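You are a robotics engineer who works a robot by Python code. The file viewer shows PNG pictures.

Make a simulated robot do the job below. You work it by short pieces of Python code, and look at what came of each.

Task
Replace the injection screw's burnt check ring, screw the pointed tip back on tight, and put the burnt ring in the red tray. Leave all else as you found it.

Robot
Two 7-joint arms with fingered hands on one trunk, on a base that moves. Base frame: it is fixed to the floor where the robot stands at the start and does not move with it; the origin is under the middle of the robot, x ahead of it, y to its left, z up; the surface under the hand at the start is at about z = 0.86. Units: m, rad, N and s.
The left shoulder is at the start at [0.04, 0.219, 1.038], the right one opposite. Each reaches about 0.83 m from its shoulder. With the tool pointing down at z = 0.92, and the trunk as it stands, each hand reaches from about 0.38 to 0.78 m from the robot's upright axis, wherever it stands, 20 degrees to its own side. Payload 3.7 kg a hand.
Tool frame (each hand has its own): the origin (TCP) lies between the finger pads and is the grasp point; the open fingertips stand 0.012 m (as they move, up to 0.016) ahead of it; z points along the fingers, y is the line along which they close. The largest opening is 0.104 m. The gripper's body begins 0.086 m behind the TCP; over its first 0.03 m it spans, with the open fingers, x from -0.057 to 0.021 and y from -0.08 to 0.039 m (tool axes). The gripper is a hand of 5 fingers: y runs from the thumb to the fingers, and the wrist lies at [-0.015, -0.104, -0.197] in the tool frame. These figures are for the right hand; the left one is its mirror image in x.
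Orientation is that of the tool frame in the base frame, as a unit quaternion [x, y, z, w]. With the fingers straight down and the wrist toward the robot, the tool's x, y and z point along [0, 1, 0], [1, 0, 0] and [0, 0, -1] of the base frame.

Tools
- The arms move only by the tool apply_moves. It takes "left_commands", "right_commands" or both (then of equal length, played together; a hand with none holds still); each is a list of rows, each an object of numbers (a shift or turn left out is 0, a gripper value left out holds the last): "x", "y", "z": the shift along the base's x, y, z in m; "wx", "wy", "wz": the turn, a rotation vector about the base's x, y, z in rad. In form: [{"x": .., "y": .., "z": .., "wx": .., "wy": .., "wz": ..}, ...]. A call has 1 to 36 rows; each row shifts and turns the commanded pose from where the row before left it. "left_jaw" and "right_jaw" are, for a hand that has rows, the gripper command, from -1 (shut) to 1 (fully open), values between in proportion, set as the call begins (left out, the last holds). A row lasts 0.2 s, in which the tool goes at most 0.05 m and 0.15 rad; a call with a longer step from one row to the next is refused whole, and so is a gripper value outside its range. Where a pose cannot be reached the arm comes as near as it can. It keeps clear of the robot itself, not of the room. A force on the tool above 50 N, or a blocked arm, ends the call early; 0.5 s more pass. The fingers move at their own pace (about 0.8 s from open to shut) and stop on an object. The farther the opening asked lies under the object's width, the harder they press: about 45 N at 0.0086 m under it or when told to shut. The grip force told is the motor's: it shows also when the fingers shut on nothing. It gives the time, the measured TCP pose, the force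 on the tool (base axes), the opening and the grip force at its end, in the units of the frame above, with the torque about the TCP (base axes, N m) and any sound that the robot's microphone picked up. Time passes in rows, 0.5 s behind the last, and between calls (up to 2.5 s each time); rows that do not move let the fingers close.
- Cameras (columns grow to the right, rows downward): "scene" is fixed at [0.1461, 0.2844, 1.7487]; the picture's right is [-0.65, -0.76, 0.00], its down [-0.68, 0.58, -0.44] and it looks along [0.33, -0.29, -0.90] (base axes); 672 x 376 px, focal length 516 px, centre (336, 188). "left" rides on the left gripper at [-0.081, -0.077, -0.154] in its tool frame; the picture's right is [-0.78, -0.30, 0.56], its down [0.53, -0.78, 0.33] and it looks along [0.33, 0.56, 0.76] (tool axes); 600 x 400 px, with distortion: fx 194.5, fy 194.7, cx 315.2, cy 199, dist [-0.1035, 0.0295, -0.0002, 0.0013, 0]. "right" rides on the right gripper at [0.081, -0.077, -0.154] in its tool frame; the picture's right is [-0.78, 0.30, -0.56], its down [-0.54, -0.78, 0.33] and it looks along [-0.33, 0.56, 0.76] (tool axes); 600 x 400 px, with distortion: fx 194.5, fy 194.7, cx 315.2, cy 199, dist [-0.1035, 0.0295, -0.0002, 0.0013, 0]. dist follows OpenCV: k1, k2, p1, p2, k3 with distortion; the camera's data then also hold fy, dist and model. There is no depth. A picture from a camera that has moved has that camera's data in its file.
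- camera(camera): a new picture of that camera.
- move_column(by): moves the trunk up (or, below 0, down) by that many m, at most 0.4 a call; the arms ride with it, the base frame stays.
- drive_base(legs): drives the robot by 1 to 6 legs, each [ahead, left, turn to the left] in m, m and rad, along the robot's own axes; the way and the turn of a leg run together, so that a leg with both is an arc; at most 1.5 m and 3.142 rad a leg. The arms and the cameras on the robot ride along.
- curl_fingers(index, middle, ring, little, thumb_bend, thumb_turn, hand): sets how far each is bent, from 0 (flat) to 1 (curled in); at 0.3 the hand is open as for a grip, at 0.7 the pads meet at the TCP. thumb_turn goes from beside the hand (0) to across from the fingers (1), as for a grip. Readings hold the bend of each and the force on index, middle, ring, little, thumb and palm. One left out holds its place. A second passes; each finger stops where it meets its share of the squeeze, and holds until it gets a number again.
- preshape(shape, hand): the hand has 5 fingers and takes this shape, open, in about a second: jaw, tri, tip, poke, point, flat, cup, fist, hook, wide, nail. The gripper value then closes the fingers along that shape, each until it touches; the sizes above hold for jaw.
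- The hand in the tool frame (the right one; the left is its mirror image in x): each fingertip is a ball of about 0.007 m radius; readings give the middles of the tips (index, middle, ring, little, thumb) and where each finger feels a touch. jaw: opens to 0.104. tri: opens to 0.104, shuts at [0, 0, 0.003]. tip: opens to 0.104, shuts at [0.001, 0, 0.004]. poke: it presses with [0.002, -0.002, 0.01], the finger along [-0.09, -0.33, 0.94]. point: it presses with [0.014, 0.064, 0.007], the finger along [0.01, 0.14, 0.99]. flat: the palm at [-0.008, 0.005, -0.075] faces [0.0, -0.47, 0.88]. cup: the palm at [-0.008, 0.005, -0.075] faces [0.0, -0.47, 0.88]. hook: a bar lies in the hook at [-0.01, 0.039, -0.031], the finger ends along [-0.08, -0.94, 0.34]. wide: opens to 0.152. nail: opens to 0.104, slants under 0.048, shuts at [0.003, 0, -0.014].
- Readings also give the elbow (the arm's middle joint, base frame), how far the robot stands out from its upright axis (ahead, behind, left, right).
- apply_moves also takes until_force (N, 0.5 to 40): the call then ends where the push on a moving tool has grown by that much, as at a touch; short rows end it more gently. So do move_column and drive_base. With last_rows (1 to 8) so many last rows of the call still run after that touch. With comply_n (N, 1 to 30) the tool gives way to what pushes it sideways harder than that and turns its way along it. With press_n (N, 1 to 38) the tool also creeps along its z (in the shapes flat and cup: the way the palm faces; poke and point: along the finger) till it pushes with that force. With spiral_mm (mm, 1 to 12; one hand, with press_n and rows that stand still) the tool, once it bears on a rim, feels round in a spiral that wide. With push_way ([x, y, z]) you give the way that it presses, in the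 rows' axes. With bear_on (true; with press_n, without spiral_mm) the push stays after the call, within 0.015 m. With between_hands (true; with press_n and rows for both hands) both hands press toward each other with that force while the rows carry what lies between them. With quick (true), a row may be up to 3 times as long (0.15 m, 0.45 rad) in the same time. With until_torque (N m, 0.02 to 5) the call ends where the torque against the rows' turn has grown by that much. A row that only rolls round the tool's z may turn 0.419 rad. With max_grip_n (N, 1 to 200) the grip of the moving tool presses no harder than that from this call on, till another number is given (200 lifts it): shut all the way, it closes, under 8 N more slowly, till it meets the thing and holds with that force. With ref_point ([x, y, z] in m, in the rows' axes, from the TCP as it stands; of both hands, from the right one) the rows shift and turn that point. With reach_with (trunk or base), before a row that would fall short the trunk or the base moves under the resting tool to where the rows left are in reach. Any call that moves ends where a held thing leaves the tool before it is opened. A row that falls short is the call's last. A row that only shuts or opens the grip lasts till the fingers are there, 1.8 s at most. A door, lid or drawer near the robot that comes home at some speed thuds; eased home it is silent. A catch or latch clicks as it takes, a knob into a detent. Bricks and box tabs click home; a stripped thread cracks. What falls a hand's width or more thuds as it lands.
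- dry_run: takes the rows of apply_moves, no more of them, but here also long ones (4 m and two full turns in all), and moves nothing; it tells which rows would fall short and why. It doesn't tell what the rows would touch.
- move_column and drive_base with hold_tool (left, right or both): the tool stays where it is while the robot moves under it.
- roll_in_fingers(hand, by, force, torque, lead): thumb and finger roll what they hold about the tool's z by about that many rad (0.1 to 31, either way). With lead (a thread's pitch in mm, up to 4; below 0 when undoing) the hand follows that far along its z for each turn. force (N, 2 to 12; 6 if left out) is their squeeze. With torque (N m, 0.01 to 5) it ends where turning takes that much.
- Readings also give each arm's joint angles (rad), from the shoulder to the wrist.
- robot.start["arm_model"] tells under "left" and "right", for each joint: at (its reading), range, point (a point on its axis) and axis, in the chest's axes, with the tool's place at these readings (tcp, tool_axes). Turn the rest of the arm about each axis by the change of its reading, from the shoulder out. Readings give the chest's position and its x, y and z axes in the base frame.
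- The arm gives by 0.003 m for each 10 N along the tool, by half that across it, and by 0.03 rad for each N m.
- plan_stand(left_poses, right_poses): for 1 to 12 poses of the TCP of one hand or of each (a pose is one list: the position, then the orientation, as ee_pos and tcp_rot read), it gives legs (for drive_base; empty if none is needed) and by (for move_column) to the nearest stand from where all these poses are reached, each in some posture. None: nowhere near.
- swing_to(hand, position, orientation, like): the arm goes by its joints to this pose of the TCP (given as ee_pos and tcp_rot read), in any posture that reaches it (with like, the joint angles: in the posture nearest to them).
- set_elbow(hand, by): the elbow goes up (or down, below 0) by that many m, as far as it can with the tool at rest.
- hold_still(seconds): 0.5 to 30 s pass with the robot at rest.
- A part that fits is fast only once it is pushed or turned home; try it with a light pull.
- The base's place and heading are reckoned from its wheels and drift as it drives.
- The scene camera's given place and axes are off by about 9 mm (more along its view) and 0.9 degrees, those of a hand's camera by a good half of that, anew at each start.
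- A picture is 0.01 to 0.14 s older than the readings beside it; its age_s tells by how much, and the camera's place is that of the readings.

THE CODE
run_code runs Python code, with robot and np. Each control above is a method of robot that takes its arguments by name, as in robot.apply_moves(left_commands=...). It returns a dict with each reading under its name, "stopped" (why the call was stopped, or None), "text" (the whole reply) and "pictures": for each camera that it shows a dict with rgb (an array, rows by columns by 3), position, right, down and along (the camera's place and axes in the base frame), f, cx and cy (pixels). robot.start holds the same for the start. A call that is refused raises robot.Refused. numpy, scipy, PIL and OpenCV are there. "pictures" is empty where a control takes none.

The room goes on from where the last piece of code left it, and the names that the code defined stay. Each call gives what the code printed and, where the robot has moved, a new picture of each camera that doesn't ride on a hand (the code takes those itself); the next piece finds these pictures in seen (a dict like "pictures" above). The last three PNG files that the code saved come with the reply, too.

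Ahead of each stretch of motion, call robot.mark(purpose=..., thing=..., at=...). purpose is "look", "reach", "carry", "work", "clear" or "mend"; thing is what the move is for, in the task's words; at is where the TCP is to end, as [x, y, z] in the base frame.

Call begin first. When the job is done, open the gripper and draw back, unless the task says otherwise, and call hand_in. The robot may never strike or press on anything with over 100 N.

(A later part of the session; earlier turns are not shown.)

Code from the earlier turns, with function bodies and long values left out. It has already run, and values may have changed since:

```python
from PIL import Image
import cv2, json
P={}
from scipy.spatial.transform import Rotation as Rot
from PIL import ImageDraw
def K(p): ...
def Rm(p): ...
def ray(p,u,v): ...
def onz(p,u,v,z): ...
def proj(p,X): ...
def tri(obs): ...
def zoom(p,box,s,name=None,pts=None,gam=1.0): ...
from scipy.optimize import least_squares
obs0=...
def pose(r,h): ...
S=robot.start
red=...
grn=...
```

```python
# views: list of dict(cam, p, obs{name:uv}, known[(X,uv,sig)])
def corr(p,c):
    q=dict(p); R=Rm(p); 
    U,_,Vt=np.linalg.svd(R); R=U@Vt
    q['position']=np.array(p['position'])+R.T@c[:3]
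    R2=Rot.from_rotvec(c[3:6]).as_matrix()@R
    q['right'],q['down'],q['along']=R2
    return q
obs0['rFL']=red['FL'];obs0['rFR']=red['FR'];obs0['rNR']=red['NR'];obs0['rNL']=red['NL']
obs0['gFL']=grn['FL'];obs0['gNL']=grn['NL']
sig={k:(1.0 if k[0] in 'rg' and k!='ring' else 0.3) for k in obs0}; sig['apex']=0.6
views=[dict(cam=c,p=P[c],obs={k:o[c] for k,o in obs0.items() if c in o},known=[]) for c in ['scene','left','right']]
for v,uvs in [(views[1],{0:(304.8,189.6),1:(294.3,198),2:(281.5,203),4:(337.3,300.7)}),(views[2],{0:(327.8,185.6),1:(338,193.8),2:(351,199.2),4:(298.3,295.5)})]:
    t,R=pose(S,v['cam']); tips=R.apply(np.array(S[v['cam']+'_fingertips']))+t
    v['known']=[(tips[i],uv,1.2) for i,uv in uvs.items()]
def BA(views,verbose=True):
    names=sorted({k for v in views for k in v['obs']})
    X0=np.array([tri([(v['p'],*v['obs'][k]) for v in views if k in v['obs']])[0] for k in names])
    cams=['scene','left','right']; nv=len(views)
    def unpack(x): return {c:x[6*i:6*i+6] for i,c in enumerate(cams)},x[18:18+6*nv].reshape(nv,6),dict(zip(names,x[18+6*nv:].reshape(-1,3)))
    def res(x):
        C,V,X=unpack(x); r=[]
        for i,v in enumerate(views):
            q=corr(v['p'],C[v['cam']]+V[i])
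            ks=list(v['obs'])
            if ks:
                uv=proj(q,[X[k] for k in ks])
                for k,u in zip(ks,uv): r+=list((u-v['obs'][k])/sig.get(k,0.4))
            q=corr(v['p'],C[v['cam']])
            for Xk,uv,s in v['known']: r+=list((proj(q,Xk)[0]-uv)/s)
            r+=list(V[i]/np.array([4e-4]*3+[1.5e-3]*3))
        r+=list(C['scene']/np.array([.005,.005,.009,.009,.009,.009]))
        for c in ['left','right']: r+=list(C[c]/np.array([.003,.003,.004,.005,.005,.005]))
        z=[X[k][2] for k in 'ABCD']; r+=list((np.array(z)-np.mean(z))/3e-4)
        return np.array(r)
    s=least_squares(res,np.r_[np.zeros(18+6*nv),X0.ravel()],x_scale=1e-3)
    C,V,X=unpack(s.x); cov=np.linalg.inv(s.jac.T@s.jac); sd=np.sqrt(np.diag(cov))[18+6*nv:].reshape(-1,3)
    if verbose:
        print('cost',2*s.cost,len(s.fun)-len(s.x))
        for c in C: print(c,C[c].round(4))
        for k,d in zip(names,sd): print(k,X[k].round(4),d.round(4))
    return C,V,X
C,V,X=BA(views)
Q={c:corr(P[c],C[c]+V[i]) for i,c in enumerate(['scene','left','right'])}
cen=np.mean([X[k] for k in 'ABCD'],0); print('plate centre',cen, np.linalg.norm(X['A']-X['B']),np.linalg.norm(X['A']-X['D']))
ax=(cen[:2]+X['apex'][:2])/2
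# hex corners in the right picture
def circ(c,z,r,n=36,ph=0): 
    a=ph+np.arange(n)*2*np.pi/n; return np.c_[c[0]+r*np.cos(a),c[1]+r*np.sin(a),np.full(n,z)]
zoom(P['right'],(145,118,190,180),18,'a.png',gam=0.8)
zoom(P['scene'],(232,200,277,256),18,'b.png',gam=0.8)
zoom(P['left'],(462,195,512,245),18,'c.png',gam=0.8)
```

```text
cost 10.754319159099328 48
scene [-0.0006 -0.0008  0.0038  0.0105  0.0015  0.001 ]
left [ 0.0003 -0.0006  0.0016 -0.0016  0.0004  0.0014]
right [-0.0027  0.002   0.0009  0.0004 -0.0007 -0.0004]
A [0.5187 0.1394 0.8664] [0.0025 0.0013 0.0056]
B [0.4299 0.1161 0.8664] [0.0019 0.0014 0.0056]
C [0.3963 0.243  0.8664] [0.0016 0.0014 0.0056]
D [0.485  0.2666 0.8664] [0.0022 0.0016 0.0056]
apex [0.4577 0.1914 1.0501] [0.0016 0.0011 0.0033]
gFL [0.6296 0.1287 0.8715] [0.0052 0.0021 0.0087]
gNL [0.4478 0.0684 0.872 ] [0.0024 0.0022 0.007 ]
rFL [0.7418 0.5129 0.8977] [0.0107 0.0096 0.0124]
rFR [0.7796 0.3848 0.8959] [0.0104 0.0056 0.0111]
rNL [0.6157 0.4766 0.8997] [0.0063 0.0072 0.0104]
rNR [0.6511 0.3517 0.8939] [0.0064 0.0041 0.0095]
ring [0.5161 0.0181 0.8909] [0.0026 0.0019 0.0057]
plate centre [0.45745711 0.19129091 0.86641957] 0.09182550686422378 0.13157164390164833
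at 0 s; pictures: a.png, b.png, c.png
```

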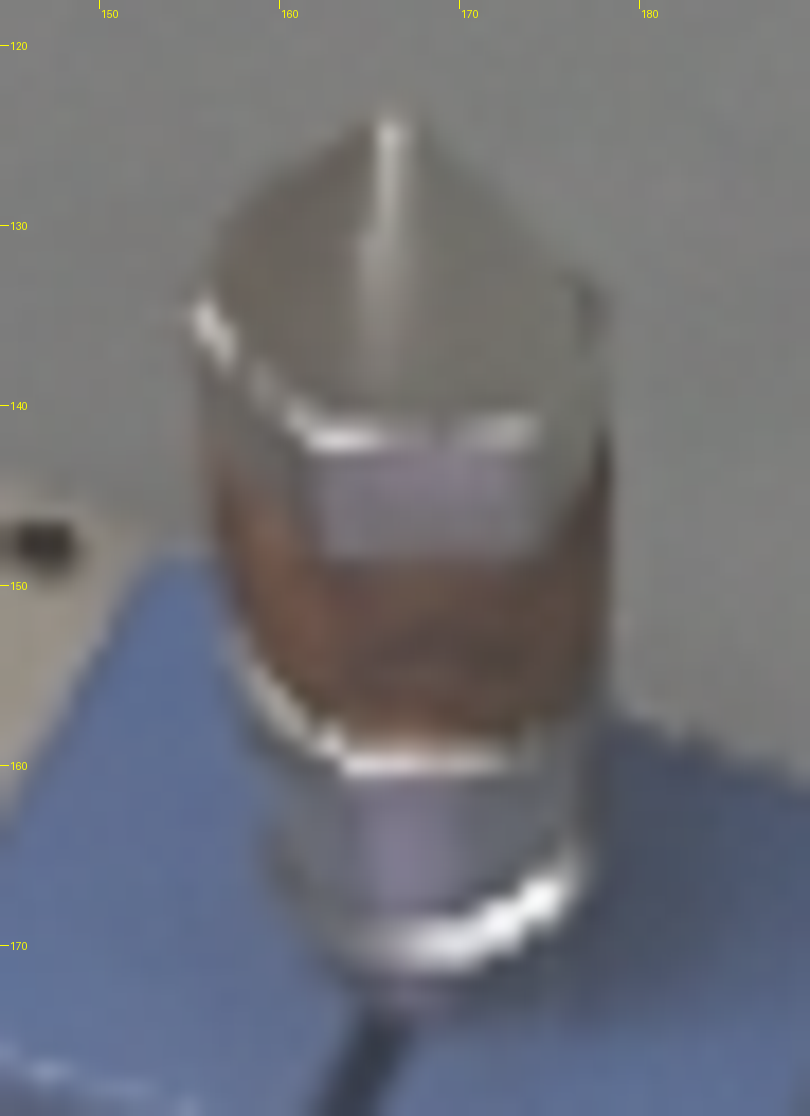

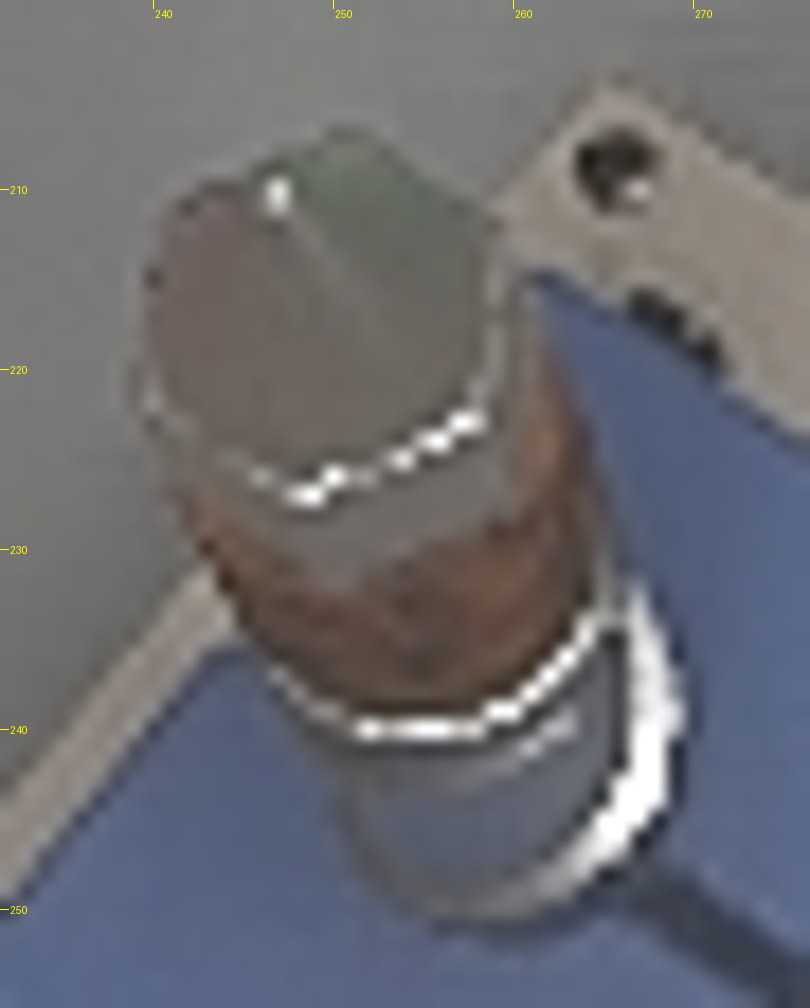

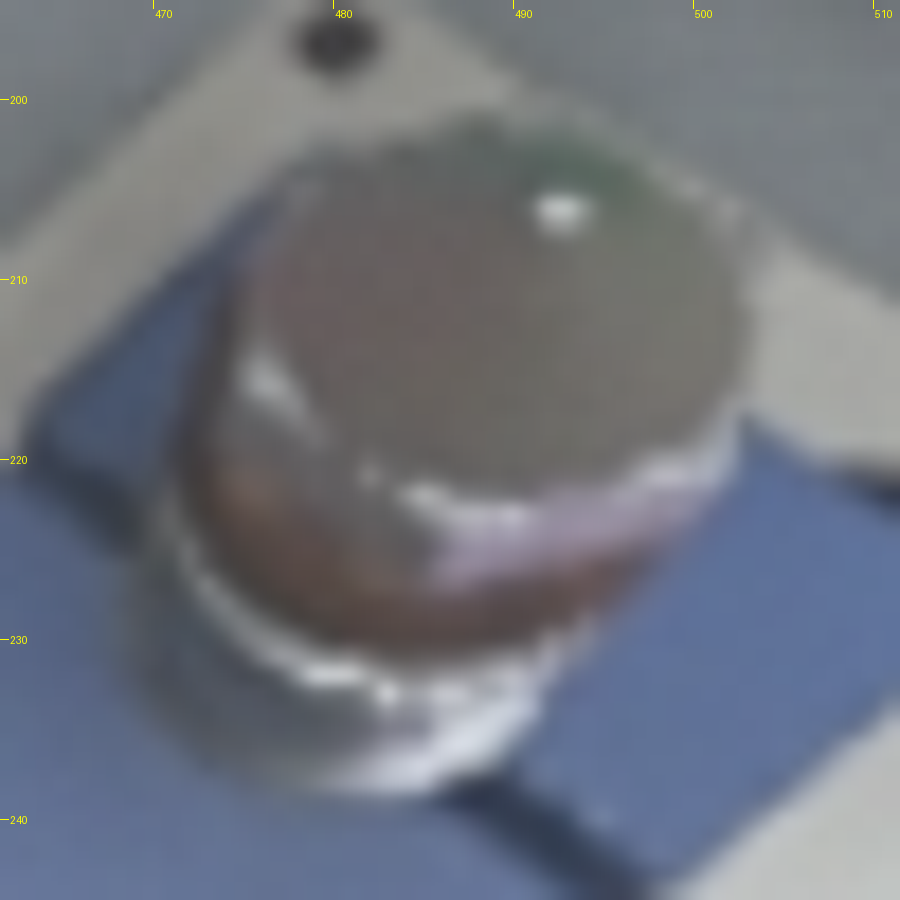

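```python
for cam,uv in [('right',(155.5,134.7)),('right',(161.7,142.2)),('right',(174.3,141.6)),('right',(178.3,133.7)),('scene',(239,221.8)),('scene',(248.3,227.3)),('scene',(258.2,223)),('scene',(259.5,211.8)),('scene',(250.7,206.3))]:
    w=onz(Q[cam],*uv,1.026)[:2]-ax; print(cam,uv,np.linalg.norm(w).round(4),np.degrees(np.arctan2(w[1],w[0])).round(1))
def hexres(x):
    R,ph,zt,zb=x; r=[]
    for cam,uv,z in [('right',(155.5,134.7),zt),('right',(161.7,142.2),zt),('right',(174.3,141.6),zt),('right',(178.3,133.7),zt),('scene',(239,221.8),zt),('scene',(248.3,227.3),zt),('scene',(258.2,223),zt),('scene',(259.5,211.8),zt),('scene',(250.7,206.3),zt),('right',(162.5,148.8),zb),('right',(174.2,148),zb),('scene',(250.3,232.3),zb),('scene',(259.8,228),zb)]:
        pp=proj(Q[cam],circ(ax,z,R,6,ph))-uv; r+=list(pp[np.argmin((pp**2).sum(1))])
    return r
best=min([least_squares(hexres,[.017,ph,1.026,1.008],x_scale=[1e-3,.1,1e-3,1e-3]) for ph in np.arange(0,1.05,.2)],key=lambda s:s.cost)
print(best.x,np.degrees(best.x[1])%60,best.cost)
Rh,ph,zt,zb=best.x
ims=[]
for cam,box in [('right',(145,118,190,180)),('scene',(232,200,277,262))]:
    pts=np.r_[circ(ax,zt,Rh,6,ph),circ(ax,zb,Rh,6,ph),circ(ax,0.980,0.0165,40)]
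    ims.append(zoom(Q[cam],box,14,None,proj(Q[cam],pts),0.8))
def hcat(ims,name):
    W=sum(i.width for i in ims);H=max(i.height for i in ims);o=Image.new('RGB',(W,H));x=0
    for i in ims:o.paste(i,(x,0));x+=i.width
    o.save(name)
hcat(ims,'a.png')
rg=X['ring']; ims=[]
for cam,box in [('right',(233,178,265,210)),('scene',(301,152,333,184)),('left',(528,142,570,174))]:
    pts=np.r_[circ(rg,rg[2],.0165,30),circ(rg,rg[2],.0105,20),circ(rg,rg[2]-.028,.0165,30)]
    ims.append(zoom(Q[cam],box,14,None,proj(Q[cam],pts),0.8))
hcat(ims,'b.png')
```

```text
right (155.5, 134.7) 0.0156 144.1
right (161.7, 142.2) 0.0188 -163.3
right (174.3, 141.6) 0.0182 -105.3
right (178.3, 133.7) 0.0173 -46.1
scene (239, 221.8) 0.0175 81.0
scene (248.3, 227.3) 0.018 138.3
scene (258.2, 223) 0.0178 -169.1
scene (259.5, 211.8) 0.0163 -104.9
scene (250.7, 206.3) 0.0161 -43.2
[0.01682242 0.28241431 1.0236197  1.00288598] 16.181148059236698 2.2448531131330363
at 0 s; pictures: a.png, b.png
```

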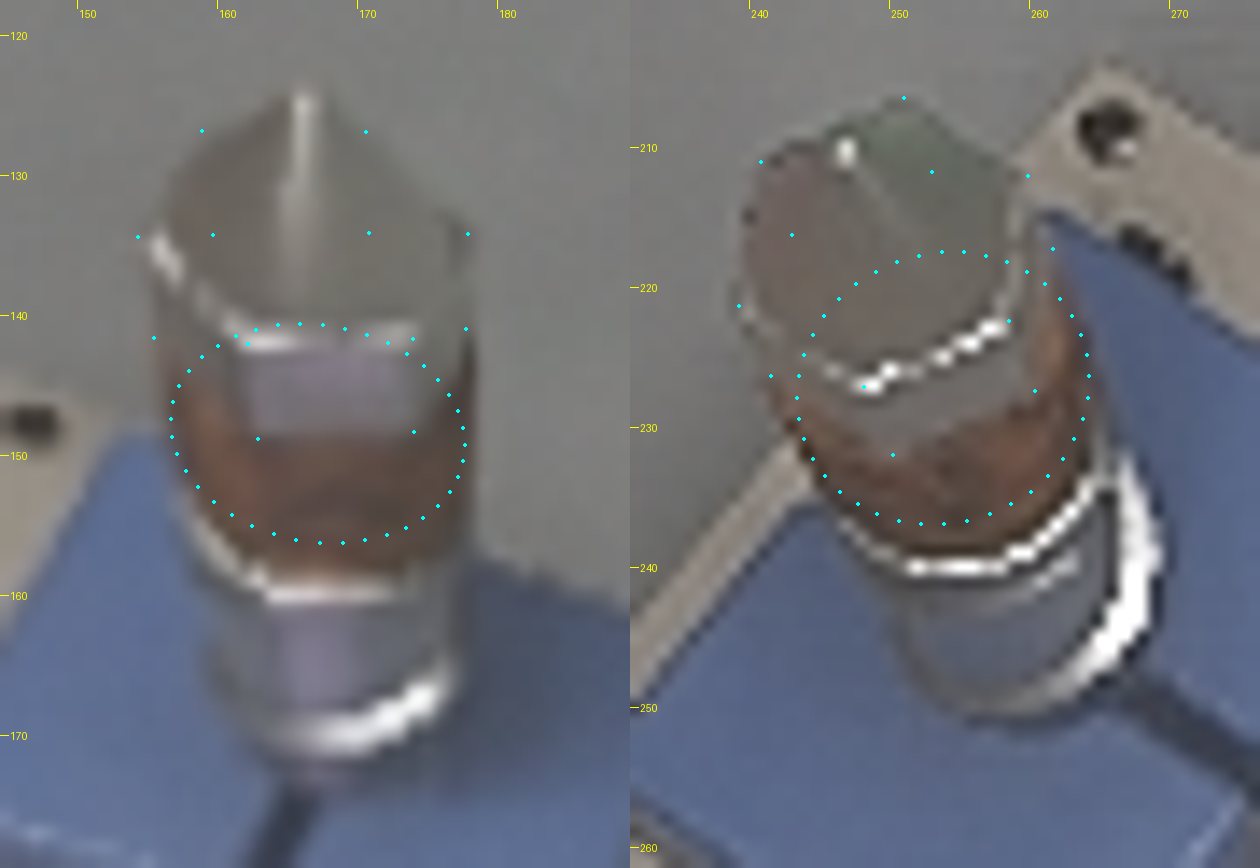

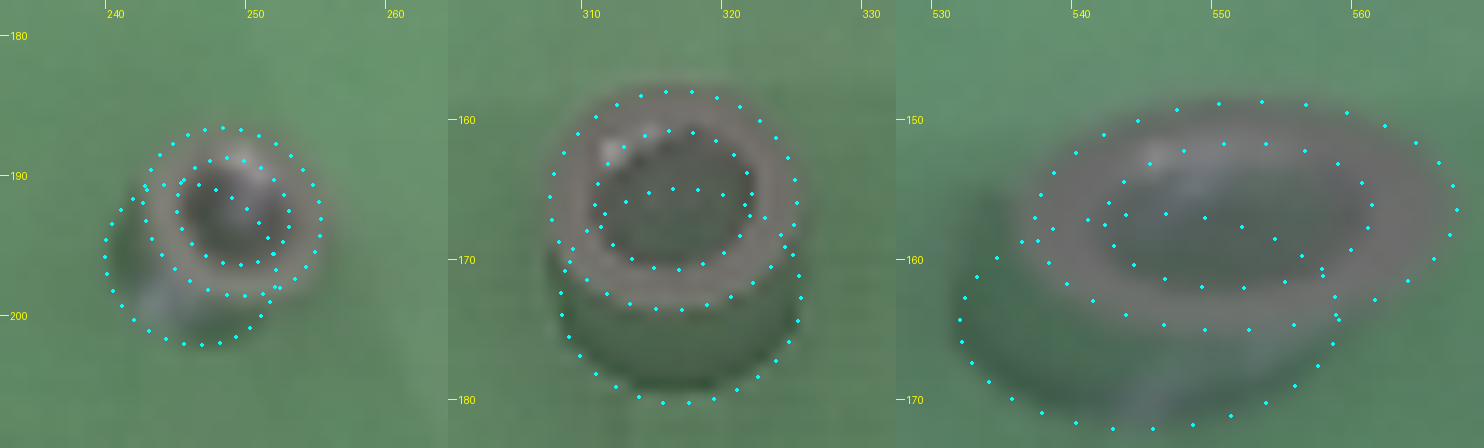

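```python
R0=Rot.from_matrix(np.array([[0,1,0],[1,0,0],[0,0,-1.]]).T)
def Ry(deg): return Rot.from_euler('z',deg,degrees=True)*R0
def yaw(R):
    y=R.as_matrix()[:,1]; return np.degrees(np.arctan2(y[1],y[0]))
def row(d,w=(0,0,0)): return dict(x=float(d[0]),y=float(d[1]),z=float(d[2]),wx=float(w[0]),wy=float(w[1]),wz=float(w[2]))
AM=S['arm_model']
def fk(h,q,chest=(0,0,1.0378)):
    m=AM[h]; R=np.eye(3); t=np.zeros(3); pts=[]
    for i in range(7):
        a=np.array(m['axis'][i]);p=np.array(m['point'][i]); Ri=Rot.from_rotvec(a/np.linalg.norm(a)*(q[i]-m['at'][i])).as_matrix()
        pts.append(R@p+t+chest); t=t+R@(p-Ri@p); R=R@Ri
    return R@np.array(m['tcp'])+t+chest, R@np.array(m['tool_axes']).T, np.array(pts)
def ik(h,pos,R,q0,chest=(0,0,1.0378),w=0.002):
    lo,hi=np.array(AM[h]['range']).T; Rt=R.as_matrix()
    def f(q):
        p,Rq,_=fk(h,q,np.array(chest)); return np.r_[(p-pos),0.3*Rot.from_matrix(Rq@Rt.T).as_rotvec(),w*(q-q0)]
    s=least_squares(f,np.clip(q0,lo+1e-3,hi-1e-3),bounds=(lo,hi)); return s.x,np.linalg.norm(s.fun[:6])
G=np.array([ax[0],ax[1],1.016])
for h in ['right','left']:
  for dz in [0,0.1,0.19]:
    out=[]
    for sgn in [1,-1]:
        q=np.array(S[h+'_joint angles']); y0=40 if h=='right' else 0
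        for y in np.arange(y0,y0+sgn*200,sgn*15):
            q,e=ik(h,G,Ry(y),q,(0,0,1.0378+dz))
            if e>0.002: break
        out.append(y-sgn*15)
    print(h,dz,out)
t,R=pose(S,'right')
for y in [-14,46,106]:
    r=robot.dry_run(right_commands=[row(np.array([ax[0],ax[1],1.12])-t,(0,0,np.radians(y))),row((0,0,-0.104))])
    print(y,r['text'])
t,R=pose(S,'left')
for y in [-74,-14,46]:
    r=robot.dry_run(left_commands=[row(np.array([ax[0],ax[1],1.12])-t,(0,0,np.radians(y))),row((0,0,-0.104))])
    print('L',y,r['text'])
```

```text
right 0 [np.int64(55), np.int64(-5)]
right 0.1 [np.int64(70), np.int64(-20)]
right 0.19 [np.int64(70), np.int64(-20)]
left 0 [np.int64(135), np.int64(-165)]
left 0.1 [np.int64(135), np.int64(-180)]
left 0.19 [np.int64(120), np.int64(-180)]
-14 right hand would fall short: row 1, 2 (row 1: the arm would meet the robot's body; short by 0.043 m and 0.035 rad; another posture of the arm reaches the last pose; with reach_with the robot looks for a place from which the rows are in reach)
right fingertips at the last pose, as now bent (base frame): [[0.514, 0.181, 1.013], [0.511, 0.164, 1.012], [0.506, 0.148, 1.016], [0.501, 0.134, 1.035], [0.399, 0.204, 1.015]]
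46 every row is in reach
right fingertips at the last pose, as now bent (base frame): [[0.492, 0.235, 1.013], [0.505, 0.224, 1.012], [0.517, 0.212, 1.016], [0.526, 0.2, 1.035], [0.415, 0.147, 1.015]]
106 right hand would fall short: row 1, 2 (row 1: joint 7 at its end (1 is at the shoulder); short by 0.093 m and 0.663 rad; another posture of the arm reaches the last pose; with reach_with the robot looks for a place from which the rows are in reach)
right fingertips at the last pose, as now bent (base frame): [[0.434, 0.243, 1.013], [0.45, 0.249, 1.012], [0.467, 0.254, 1.016], [0.482, 0.256, 1.035], [0.472, 0.133, 1.015]]
L -74 every row is in reach
left fingertips at the last pose, as now bent (base frame): [[0.466, 0.133, 1.015], [0.483, 0.136, 1.014], [0.499, 0.14, 1.018], [0.513, 0.147, 1.037], [0.44, 0.247, 1.016]]
L -14 every row is in reach
left fingertips at the last pose, as now bent (base frame): [[0.511, 0.17, 1.015], [0.516, 0.186, 1.014], [0.521, 0.203, 1.018], [0.522, 0.218, 1.037], [0.399, 0.204, 1.016]]
L 46 every row is in reach
left fingertips at the last pose, as now bent (base frame): [[0.501, 0.228, 1.015], [0.489, 0.24, 1.014], [0.478, 0.253, 1.018], [0.465, 0.261, 1.037], [0.415, 0.148, 1.016]]
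at 0 s; pictures: scene
```

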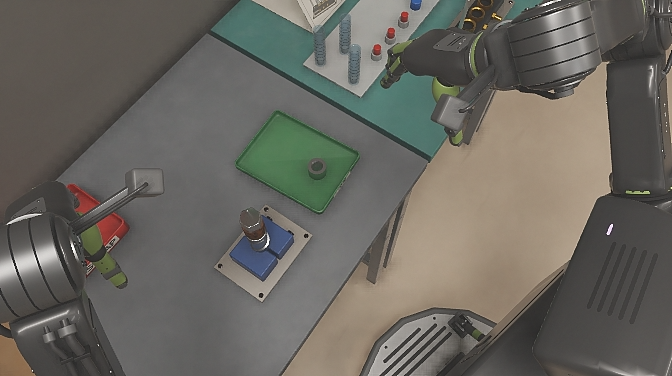

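```python
np.set_printoptions(precision=3,suppress=True,linewidth=150)
qs={'flip':np.array(S['right_joint angles']),'unflip':np.array([2.0,0.3,-1.1,1.3,1.5,-1.8,0.5])}
for name,q0 in qs.items():
  for dz in [0,0.1,0.19]:
    print(name,dz)
    y0=46
    for sgn in [1,-1]:
        q=q0.copy()
        for y in np.arange(y0,y0+sgn*220,sgn*15):
            q,e=ik('right',G,Ry(y),q,(0,0,1.0378+dz))
            if e>0.002: print('   end',y,q,round(e,3)); break
            if (y-46)%60==0: print('  ',y,q,'elbow',fk('right',q,np.array((0,0,1.0378+dz)))[2][3])
```

```text
flip 0
   46 [ 1.86  -0.097 -1.347  1.274 -1.72   1.308 -2.511] elbow [ 0.338 -0.17   1.132]
   end 76 [ 1.764 -0.051 -1.254  1.295 -1.571  1.254 -3.002] 0.032
   46 [ 1.86  -0.097 -1.347  1.274 -1.72   1.308 -2.511] elbow [ 0.338 -0.17   1.132]
   -14 [ 2.023 -0.39  -1.495  0.999 -1.815  1.746 -1.569] elbow [ 0.295 -0.082  1.165]
   end -29 [ 2.072 -0.401 -1.571  0.981 -1.708  1.81  -1.345] 0.019
flip 0.1
   46 [ 1.708 -0.057 -1.49   1.417 -1.87   1.17  -2.391] elbow [ 0.351 -0.183  1.183]
   end 76 [ 1.693 -0.007 -1.493  1.378 -1.571  1.018 -3.002] 0.022
   46 [ 1.708 -0.057 -1.49   1.417 -1.87   1.17  -2.391] elbow [ 0.351 -0.183  1.183]
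   -14 [ 1.806 -0.362 -1.575  1.164 -1.969  1.697 -1.415] elbow [ 0.32  -0.09   1.206]
   end -29 [ 1.801 -0.401 -1.571  1.094 -1.944  1.814 -1.225] 0.014
flip 0.19
   46 [ 1.572 -0.051 -1.623  1.447 -2.024  1.045 -2.309] elbow [ 0.355 -0.184  1.228]
   end 76 [ 1.649 -0.014 -1.728  1.383 -1.572  0.782 -3.002] 0.017
   46 [ 1.572 -0.051 -1.623  1.447 -2.024  1.045 -2.309] elbow [ 0.355 -0.184  1.228]
   -14 [ 1.589 -0.361 -1.646  1.198 -2.153  1.653 -1.345] elbow [ 0.328 -0.09   1.232]
   end -29 [ 1.523 -0.401 -1.572  1.12  -2.212  1.814 -1.193] 0.013
unflip 0
   46 [ 1.774 -0.122 -1.229  1.274  1.304 -1.402  0.61 ] elbow [ 0.343 -0.163  1.108]
   106 [ 1.711 -0.294 -0.985  0.708  1.713 -1.578 -0.773] elbow [ 0.333 -0.113  1.091]
   end 121 [ 1.892 -0.401 -1.451  0.35   2.309 -1.641 -1.215] 0.004
   46 [ 1.774 -0.122 -1.229  1.274  1.304 -1.402  0.61 ] elbow [ 0.343 -0.163  1.108]
   -14 [ 1.931 -0.401 -1.365  1.     1.159 -1.834  1.542] elbow [ 0.303 -0.079  1.143]
   end -29 [ 2.072 -0.401 -1.57   0.981  1.432 -1.811  1.797] 0.019
unflip 0.1
   46 [ 1.584 -0.075 -1.342  1.418  1.141 -1.296  0.699] elbow [ 0.353 -0.177  1.147]
   106 [ 1.499 -0.206 -1.11   0.92   1.664 -1.431 -0.756] elbow [ 0.345 -0.138  1.126]
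   end 136 [ 1.711 -0.401 -1.543  0.409  2.294 -1.629 -1.497] 0.011
   46 [ 1.584 -0.075 -1.342  1.418  1.141 -1.296  0.699] elbow [ 0.353 -0.177  1.147]
   -14 [ 1.668 -0.371 -1.415  1.165  0.957 -1.82   1.657] elbow [ 0.325 -0.087  1.17 ]
   end -29 [ 1.8   -0.401 -1.57   1.094  1.196 -1.816  1.916] 0.013
unflip 0.19
   46 [ 1.416 -0.056 -1.442  1.448  0.98  -1.191  0.739] elbow [ 0.351 -0.183  1.182]
   106 [ 1.348 -0.172 -1.215  0.961  1.622 -1.301 -0.816] elbow [ 0.342 -0.148  1.167]
   end 136 [ 1.532 -0.401 -1.54   0.422  2.16  -1.534 -1.564] 0.007
   46 [ 1.416 -0.056 -1.442  1.448  0.98  -1.191  0.739] elbow [ 0.351 -0.183  1.182]
   -14 [ 1.422 -0.363 -1.462  1.199  0.738 -1.782  1.686] elbow [ 0.325 -0.089  1.188]
   end -29 [ 1.522 -0.401 -1.57   1.121  0.927 -1.815  1.948] 0.012
at 0 s; pictures: none, as the robot has not moved
```

```python
from scipy.interpolate import CubicSpline, PchipInterpolator
last={'r':S}
def show(r,hs=('left','right')):
    last['r']=r
    print('t',r['clock'],'stopped:',r['stopped'])
    for h in hs:
        t,R=pose(r,h); z=R.as_matrix()[:,2]
        print(h,np.round(t,4).tolist(),'yaw %.1f'%yaw(R),'zaxis',np.round(z,3),'F',r[h+'_wrist_force'],'T',r[h+'_torque'],'w',r[h+'_grip_width'],'g',r[h+'_grasp_force'],'ff',r[h+'_finger forces'],'q',r[h+'_joint angles'])
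    for l in r['text'].split('\n'):
        if not l.startswith(('left_','right_','clock','trunk travel','stands out','chest','robot x')): print('  |',l)
def path(h,wps,R1=None,v=0.035,w=0.13,n=None,start=None,rfrac=1.0):
    # smooth eased rows from the present pose through waypoints; turn to R1 on the way
    t0,Ra=start if start else pose(last['r'],h)
    pts=np.array([t0]+[np.array(p,float) for p in wps])
    d=np.r_[0,np.cumsum(np.maximum(np.linalg.norm(np.diff(pts,axis=0),axis=1),1e-6))]
    f=PchipInterpolator(d/d[-1],pts)
    rv=(R1*Ra.inv()).as_rotvec() if R1 is not None else np.zeros(3)
    def make(n):
        u=np.linspace(0,1,n+1); s=0.6*(3*u**2-2*u**3)+0.4*u
        pp=f(s); ur=np.clip(u/rfrac,0,1); sr=0.6*(3*ur**2-2*ur**3)+0.4*ur
        return np.diff(pp,axis=0),np.outer(np.diff(sr),rv)
    if n is None:
        for n in range(2,37):
            dp,dw=make(n)
            if np.linalg.norm(dp,axis=1).max()<=v and np.linalg.norm(dw,axis=1).max()<=w: break
    dp,dw=make(n)
    return [row(a,b) for a,b in zip(dp,dw)]
def jaw(wd): return float(2*wd/0.104-1)
def snap(c): return robot.camera(camera=c)['pictures'][c]
H=[ax[0],ax[1],1.085]
rows=path('left',[[0.462,0.23,1.125],H],Ry(-74))
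d=robot.dry_run(left_commands=rows+[row((0,0,-0.064))]+[row((0,0,0),(0,0,np.pi/6))]*6); print(len(rows),d['text'])
```

```text
13 every row is in reach
left fingertips at the last pose, as now bent (base frame): [[0.446, 0.247, 1.02], [0.429, 0.244, 1.019], [0.413, 0.24, 1.023], [0.399, 0.233, 1.042], [0.472, 0.133, 1.021]]
at 0 s; pictures: scene
```

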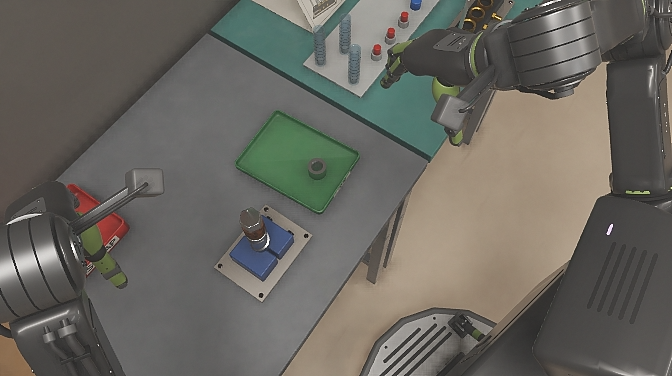

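```python
robot.mark(purpose='reach',thing='pointed tip',at=[ax[0],ax[1],1.021])
show(robot.preshape(shape='tri',hand='left'),['left'])
rows=path('left',[[0.462,0.23,1.125],H],Ry(-74))
r=robot.apply_moves(left_commands=rows,left_jaw=jaw(0.056)); show(r,['left']); print(r['left_fingertips'],r['left_bend'])
r1=r; L1=snap('left'); R1p=snap('right')
Image.fromarray(L1['rgb']).resize((1200,800),Image.BICUBIC).save('a.png')
Image.fromarray(R1p['rgb']).resize((1200,800),Image.BICUBIC).save('b.png')
```

```text
t 0.9 stopped: None
left [0.4796, 0.3645, 1.1916] yaw -0.0 zaxis [-0.001 -0.004 -1.   ] F [-0.8, -0.3, -0.5] T [-0.02, -0.02, 0.01] w 0.1022 g 0.1 ff [0.1, 0.0, 0.0, 0.0, 0.0, 0.1] q [1.991, 0.843, -0.888, 1.292, 1.262, -2.011, 0.328]
t 4.5 stopped: None
left [0.4571, 0.1901, 1.0884] yaw -73.8 zaxis [ 0.003 -0.004 -1.   ] F [0.1, -0.2, -0.3] T [-0.01, 0.0, 0.02] w 0.0545 g 0.0 ff [0.0, 0.1, 0.0, 0.0, 0.0, 0.0] q [1.714, 0.775, -0.927, 1.491, 1.939, -1.726, -0.374]
  | left joints allow a turn about the tool's z of: [0.873, -3.316]
[[-0.0089, 0.035, 0.0044], [0.0087, 0.0354, 0.003], [0.0253, -0.0072, -0.0543], [0.036, -0.0079, -0.0625], [0.0011, -0.0361, 0.0024]] [0.48, 0.49, 0.95, 0.96, 0.51, 1.0]
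at 4 s; pictures: scene, a.png, b.png
```

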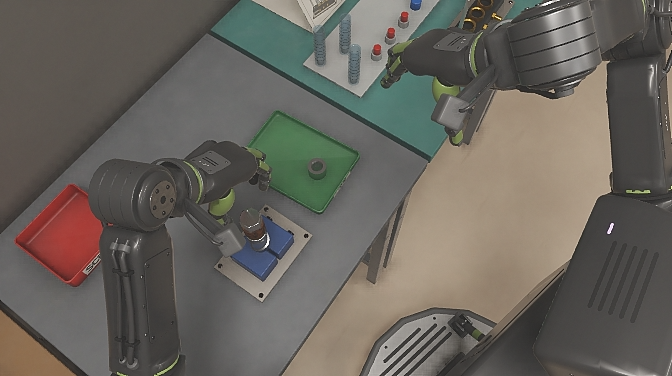

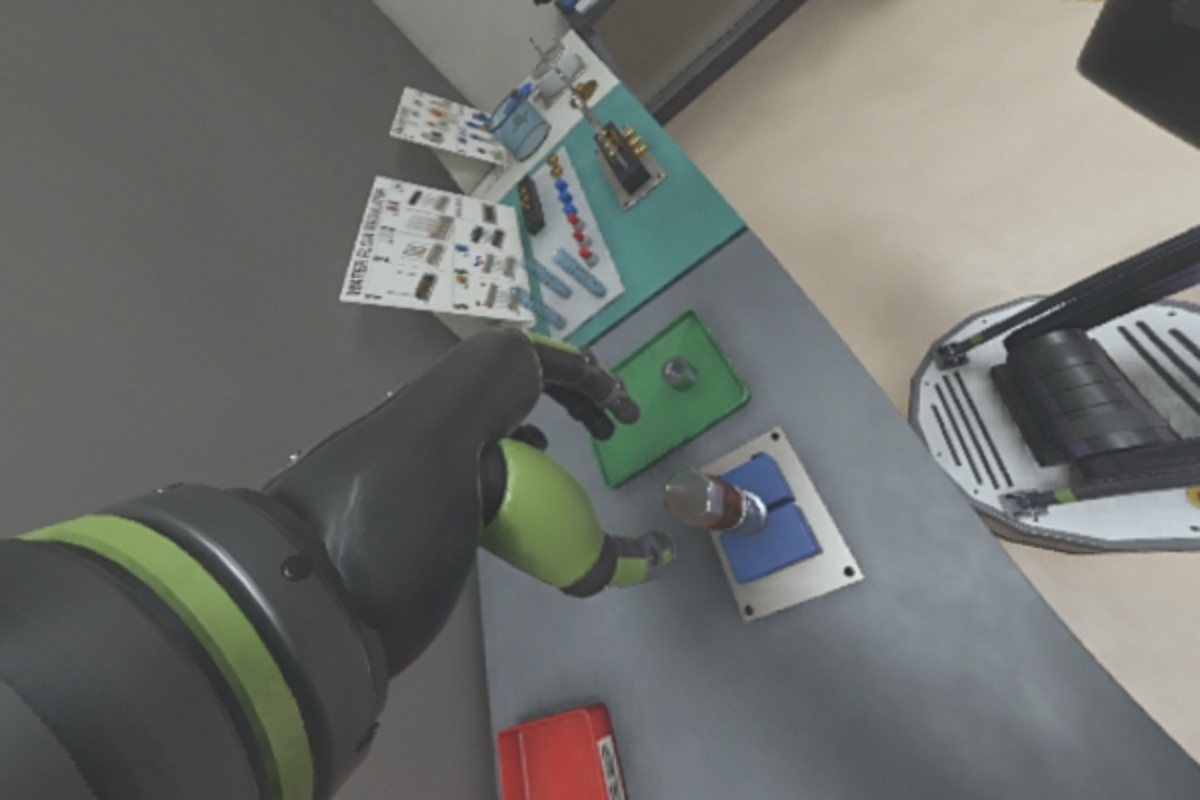

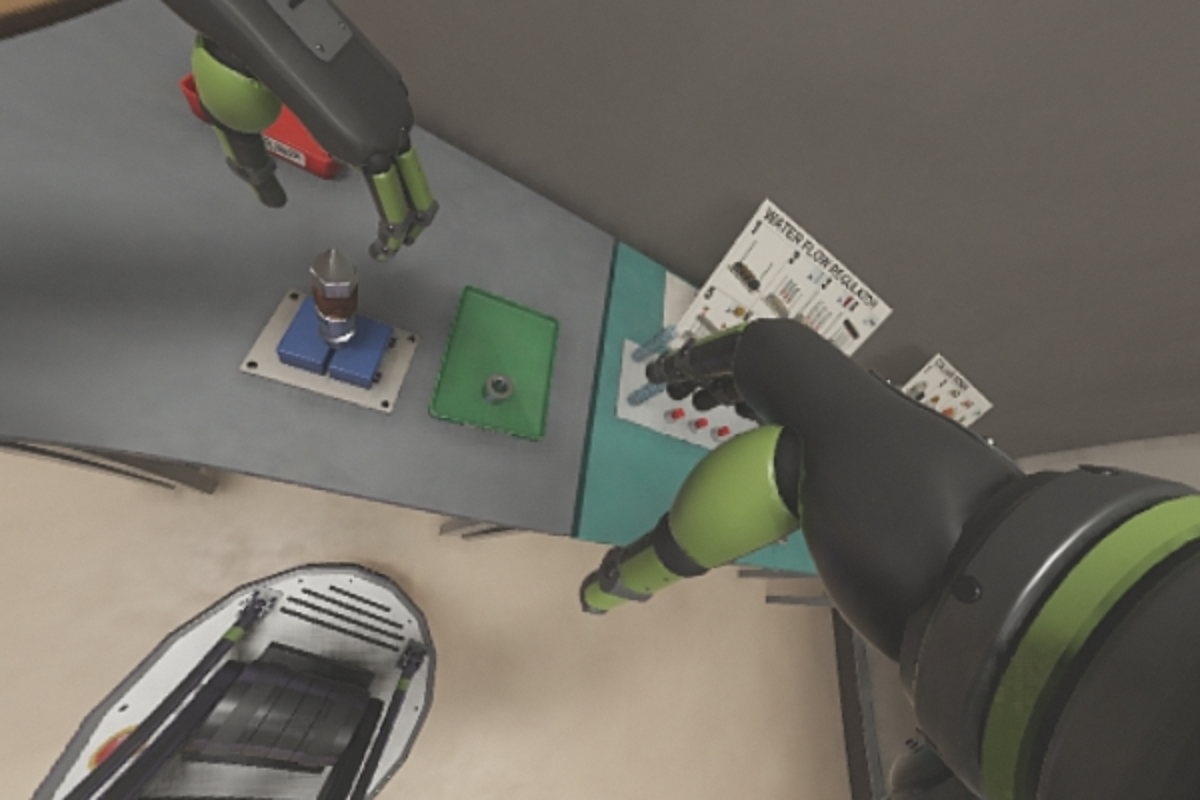

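```python
q=corr(L1,C['left'])
pts=proj(q,[X[k] for k in ['A','B','C','D','apex','ring']]); print(pts)
zoom(L1,(320,170,440,320),8,'a.png',pts,0.8)
pts=proj(q,np.r_[circ(ax,zt,.0173,6,ph),circ(ax,zb,.0173,6,ph),[X['apex']]])
zoom(L1,(325,228,390,275),18,'b.png',pts,0.7)
zoom(seen['scene'],(5,175,135,295),7,'c.png')
```

```text
[[348.061 238.514]
 [387.609 217.384]
 [424.166 284.762]
 [374.286 304.019]
 [333.465 243.609]
 [337.193 183.723]]
at 4 s; pictures: a.png, b.png, c.png
```

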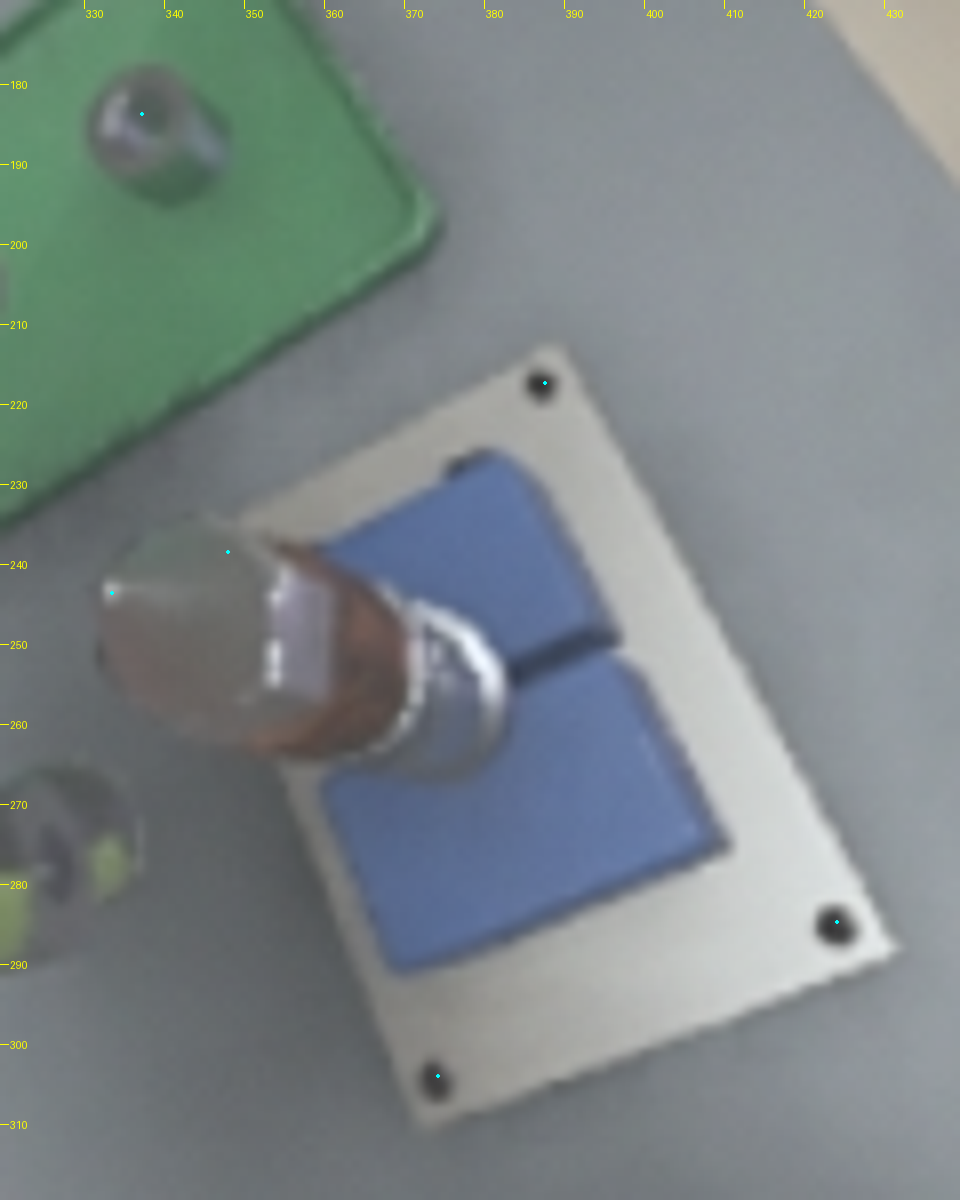

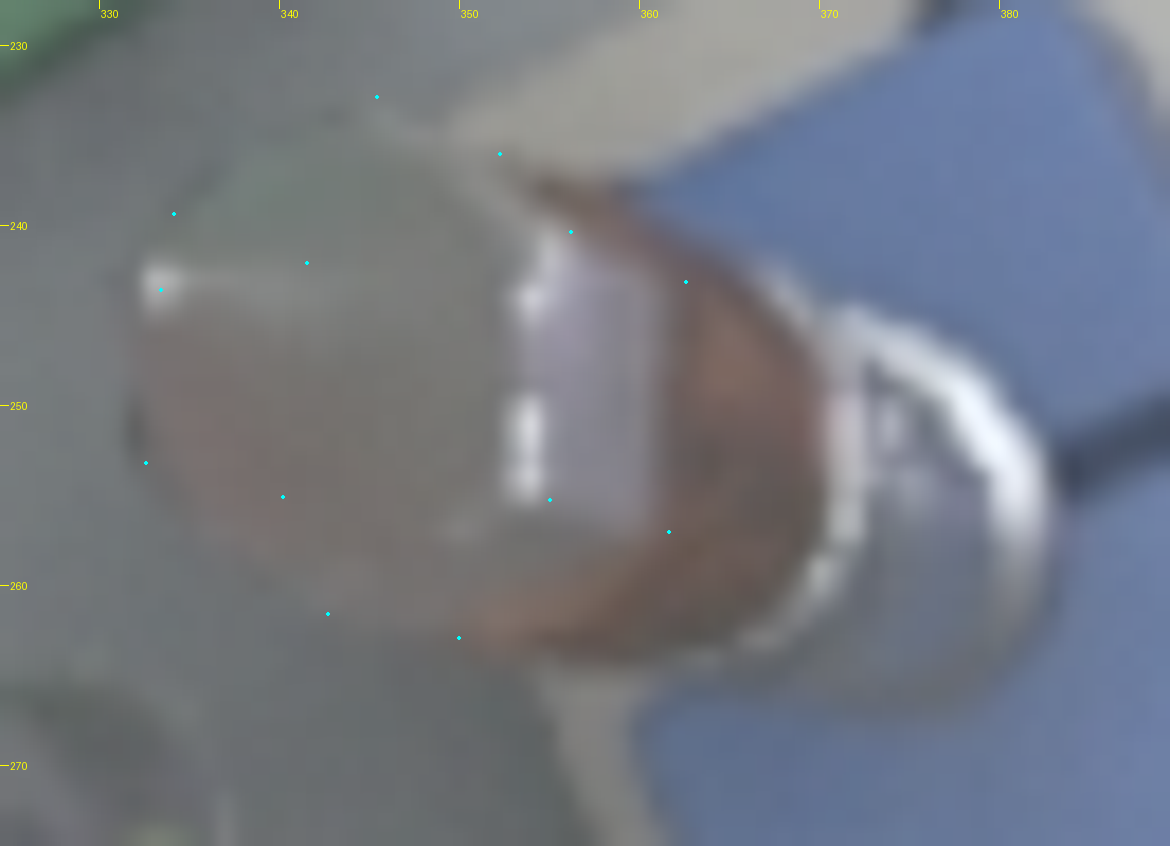

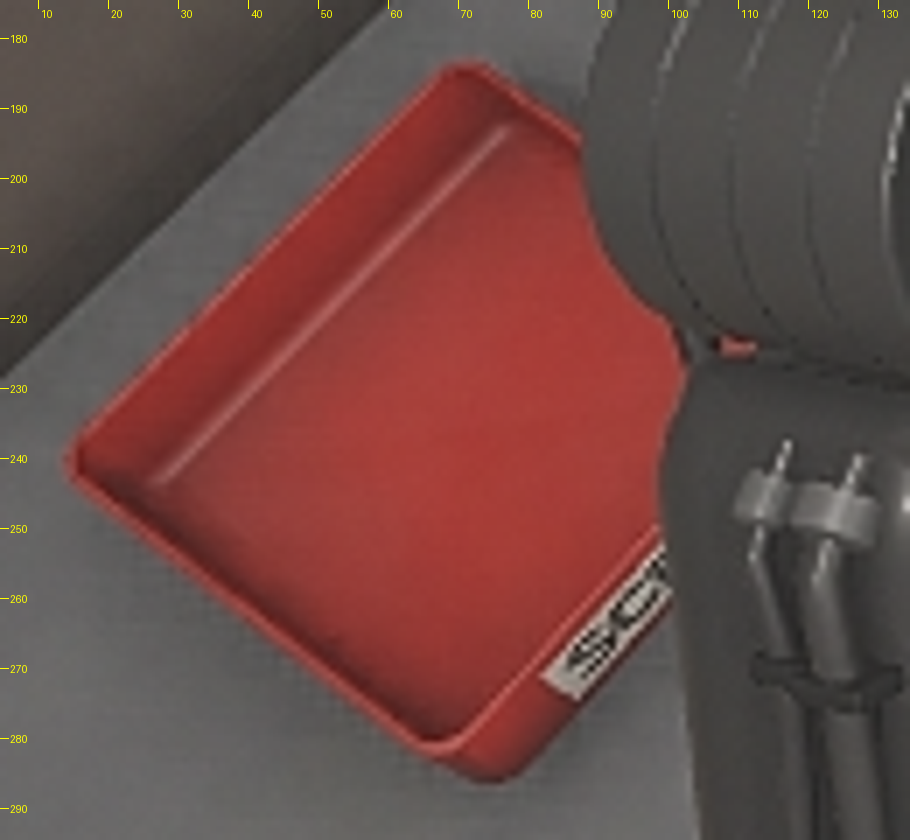

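```python
def px(box,s,x,y): return (box[0]+x/s-.5,box[1]+y/s-.5)
b=(320,170)
views.append(dict(cam='left',p=L1,obs={'B':px(b,8,541,385),'C':px(b,8,836,926),'D':px(b,8,436,1082),'apex':px(b,8,111,590),'ring':px(b,8,140,121)},known=[]))
for k,xy in {'rFL':(66,461),'rFR':(466,63),'rNL':(435,752)}.items(): views[0]['obs'][k]=px((5,175),7,*xy)
C,V,X=BA(views)
ax=(np.mean([X[k] for k in 'ABCD'],0)[:2]+X['apex'][:2])/2; print(ax.tolist(),{k:X[k].round(4).tolist() for k in ['apex','ring','A']})
zg=X['apex'][2]-0.032
rows=path('left',[[ax[0],ax[1],zg]],Ry(-74),v=0.02)
r=robot.apply_moves(left_commands=rows); show(r,['left']); print(r['left_fingertips'])
r2=r; L2=snap('left'); R2p=snap('right')
t,R=pose(r,'left'); tips=R.apply(np.array(r['left_fingertips'])[[0,1,4]])+t
q=corr(L2,C['left']); qr=corr(R2p,C['right'])
zoom(L2,(280,170,400,290),8,'a.png',proj(q,np.r_[tips,[X['apex']]]),0.7)
zoom(R2p,(125,100,215,190),11,'b.png',proj(qr,np.r_[tips,[X['apex']]]),0.7)
```

```text
cost 15.926333396982455 64
scene [ 0.001 -0.001  0.004  0.01   0.003 -0.   ]
left [ 0.001 -0.     0.001 -0.004  0.002  0.002]
right [-0.003  0.002  0.001 -0.001 -0.001 -0.001]
A [0.519 0.14  0.866] [0.002 0.001 0.004]
B [0.431 0.116 0.866] [0.001 0.001 0.004]
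C [0.397 0.243 0.866] [0.001 0.001 0.004]
D [0.486 0.267 0.866] [0.001 0.001 0.004]
apex [0.458 0.191 1.05 ] [0.001 0.001 0.002]
gFL [0.63  0.129 0.872] [0.004 0.002 0.007]
gNL [0.449 0.069 0.872] [0.002 0.002 0.005]
rFL [0.742 0.513 0.898] [0.005 0.004 0.006]
rFR [0.779 0.385 0.897] [0.006 0.003 0.007]
rNL [0.617 0.478 0.898] [0.003 0.003 0.006]
rNR [0.652 0.352 0.894] [0.005 0.004 0.008]
ring [0.517 0.018 0.89 ] [0.002 0.002 0.003]
[0.45801554163366054, 0.19132830835946601] {'apex': [0.4579, 0.1912, 1.0502], 'ring': [0.5168, 0.0181, 0.8905], 'A': [0.5194, 0.1395, 0.8663]}
t 6.1 stopped: None
left [0.4582, 0.1915, 1.0174] yaw -74.3 zaxis [-0.004  0.001 -1.   ] F [0.2, 0.6, -0.2] T [0.01, -0.02, 0.02] w 0.0545 g 0.0 ff [0.1, 0.0, 0.0, 0.1, 0.0, 0.1] q [1.545, 0.853, -0.929, 1.634, 1.895, -1.614, -0.41]
  | left joints allow a turn about the tool's z of: [1.571, -3.665]
[[-0.0089, 0.035, 0.0044], [0.0087, 0.0354, 0.003], [0.0253, -0.0072, -0.0543], [0.036, -0.0079, -0.0625], [0.0011, -0.0361, 0.0024]]
at 6 s; pictures: scene, a.png, b.png
```

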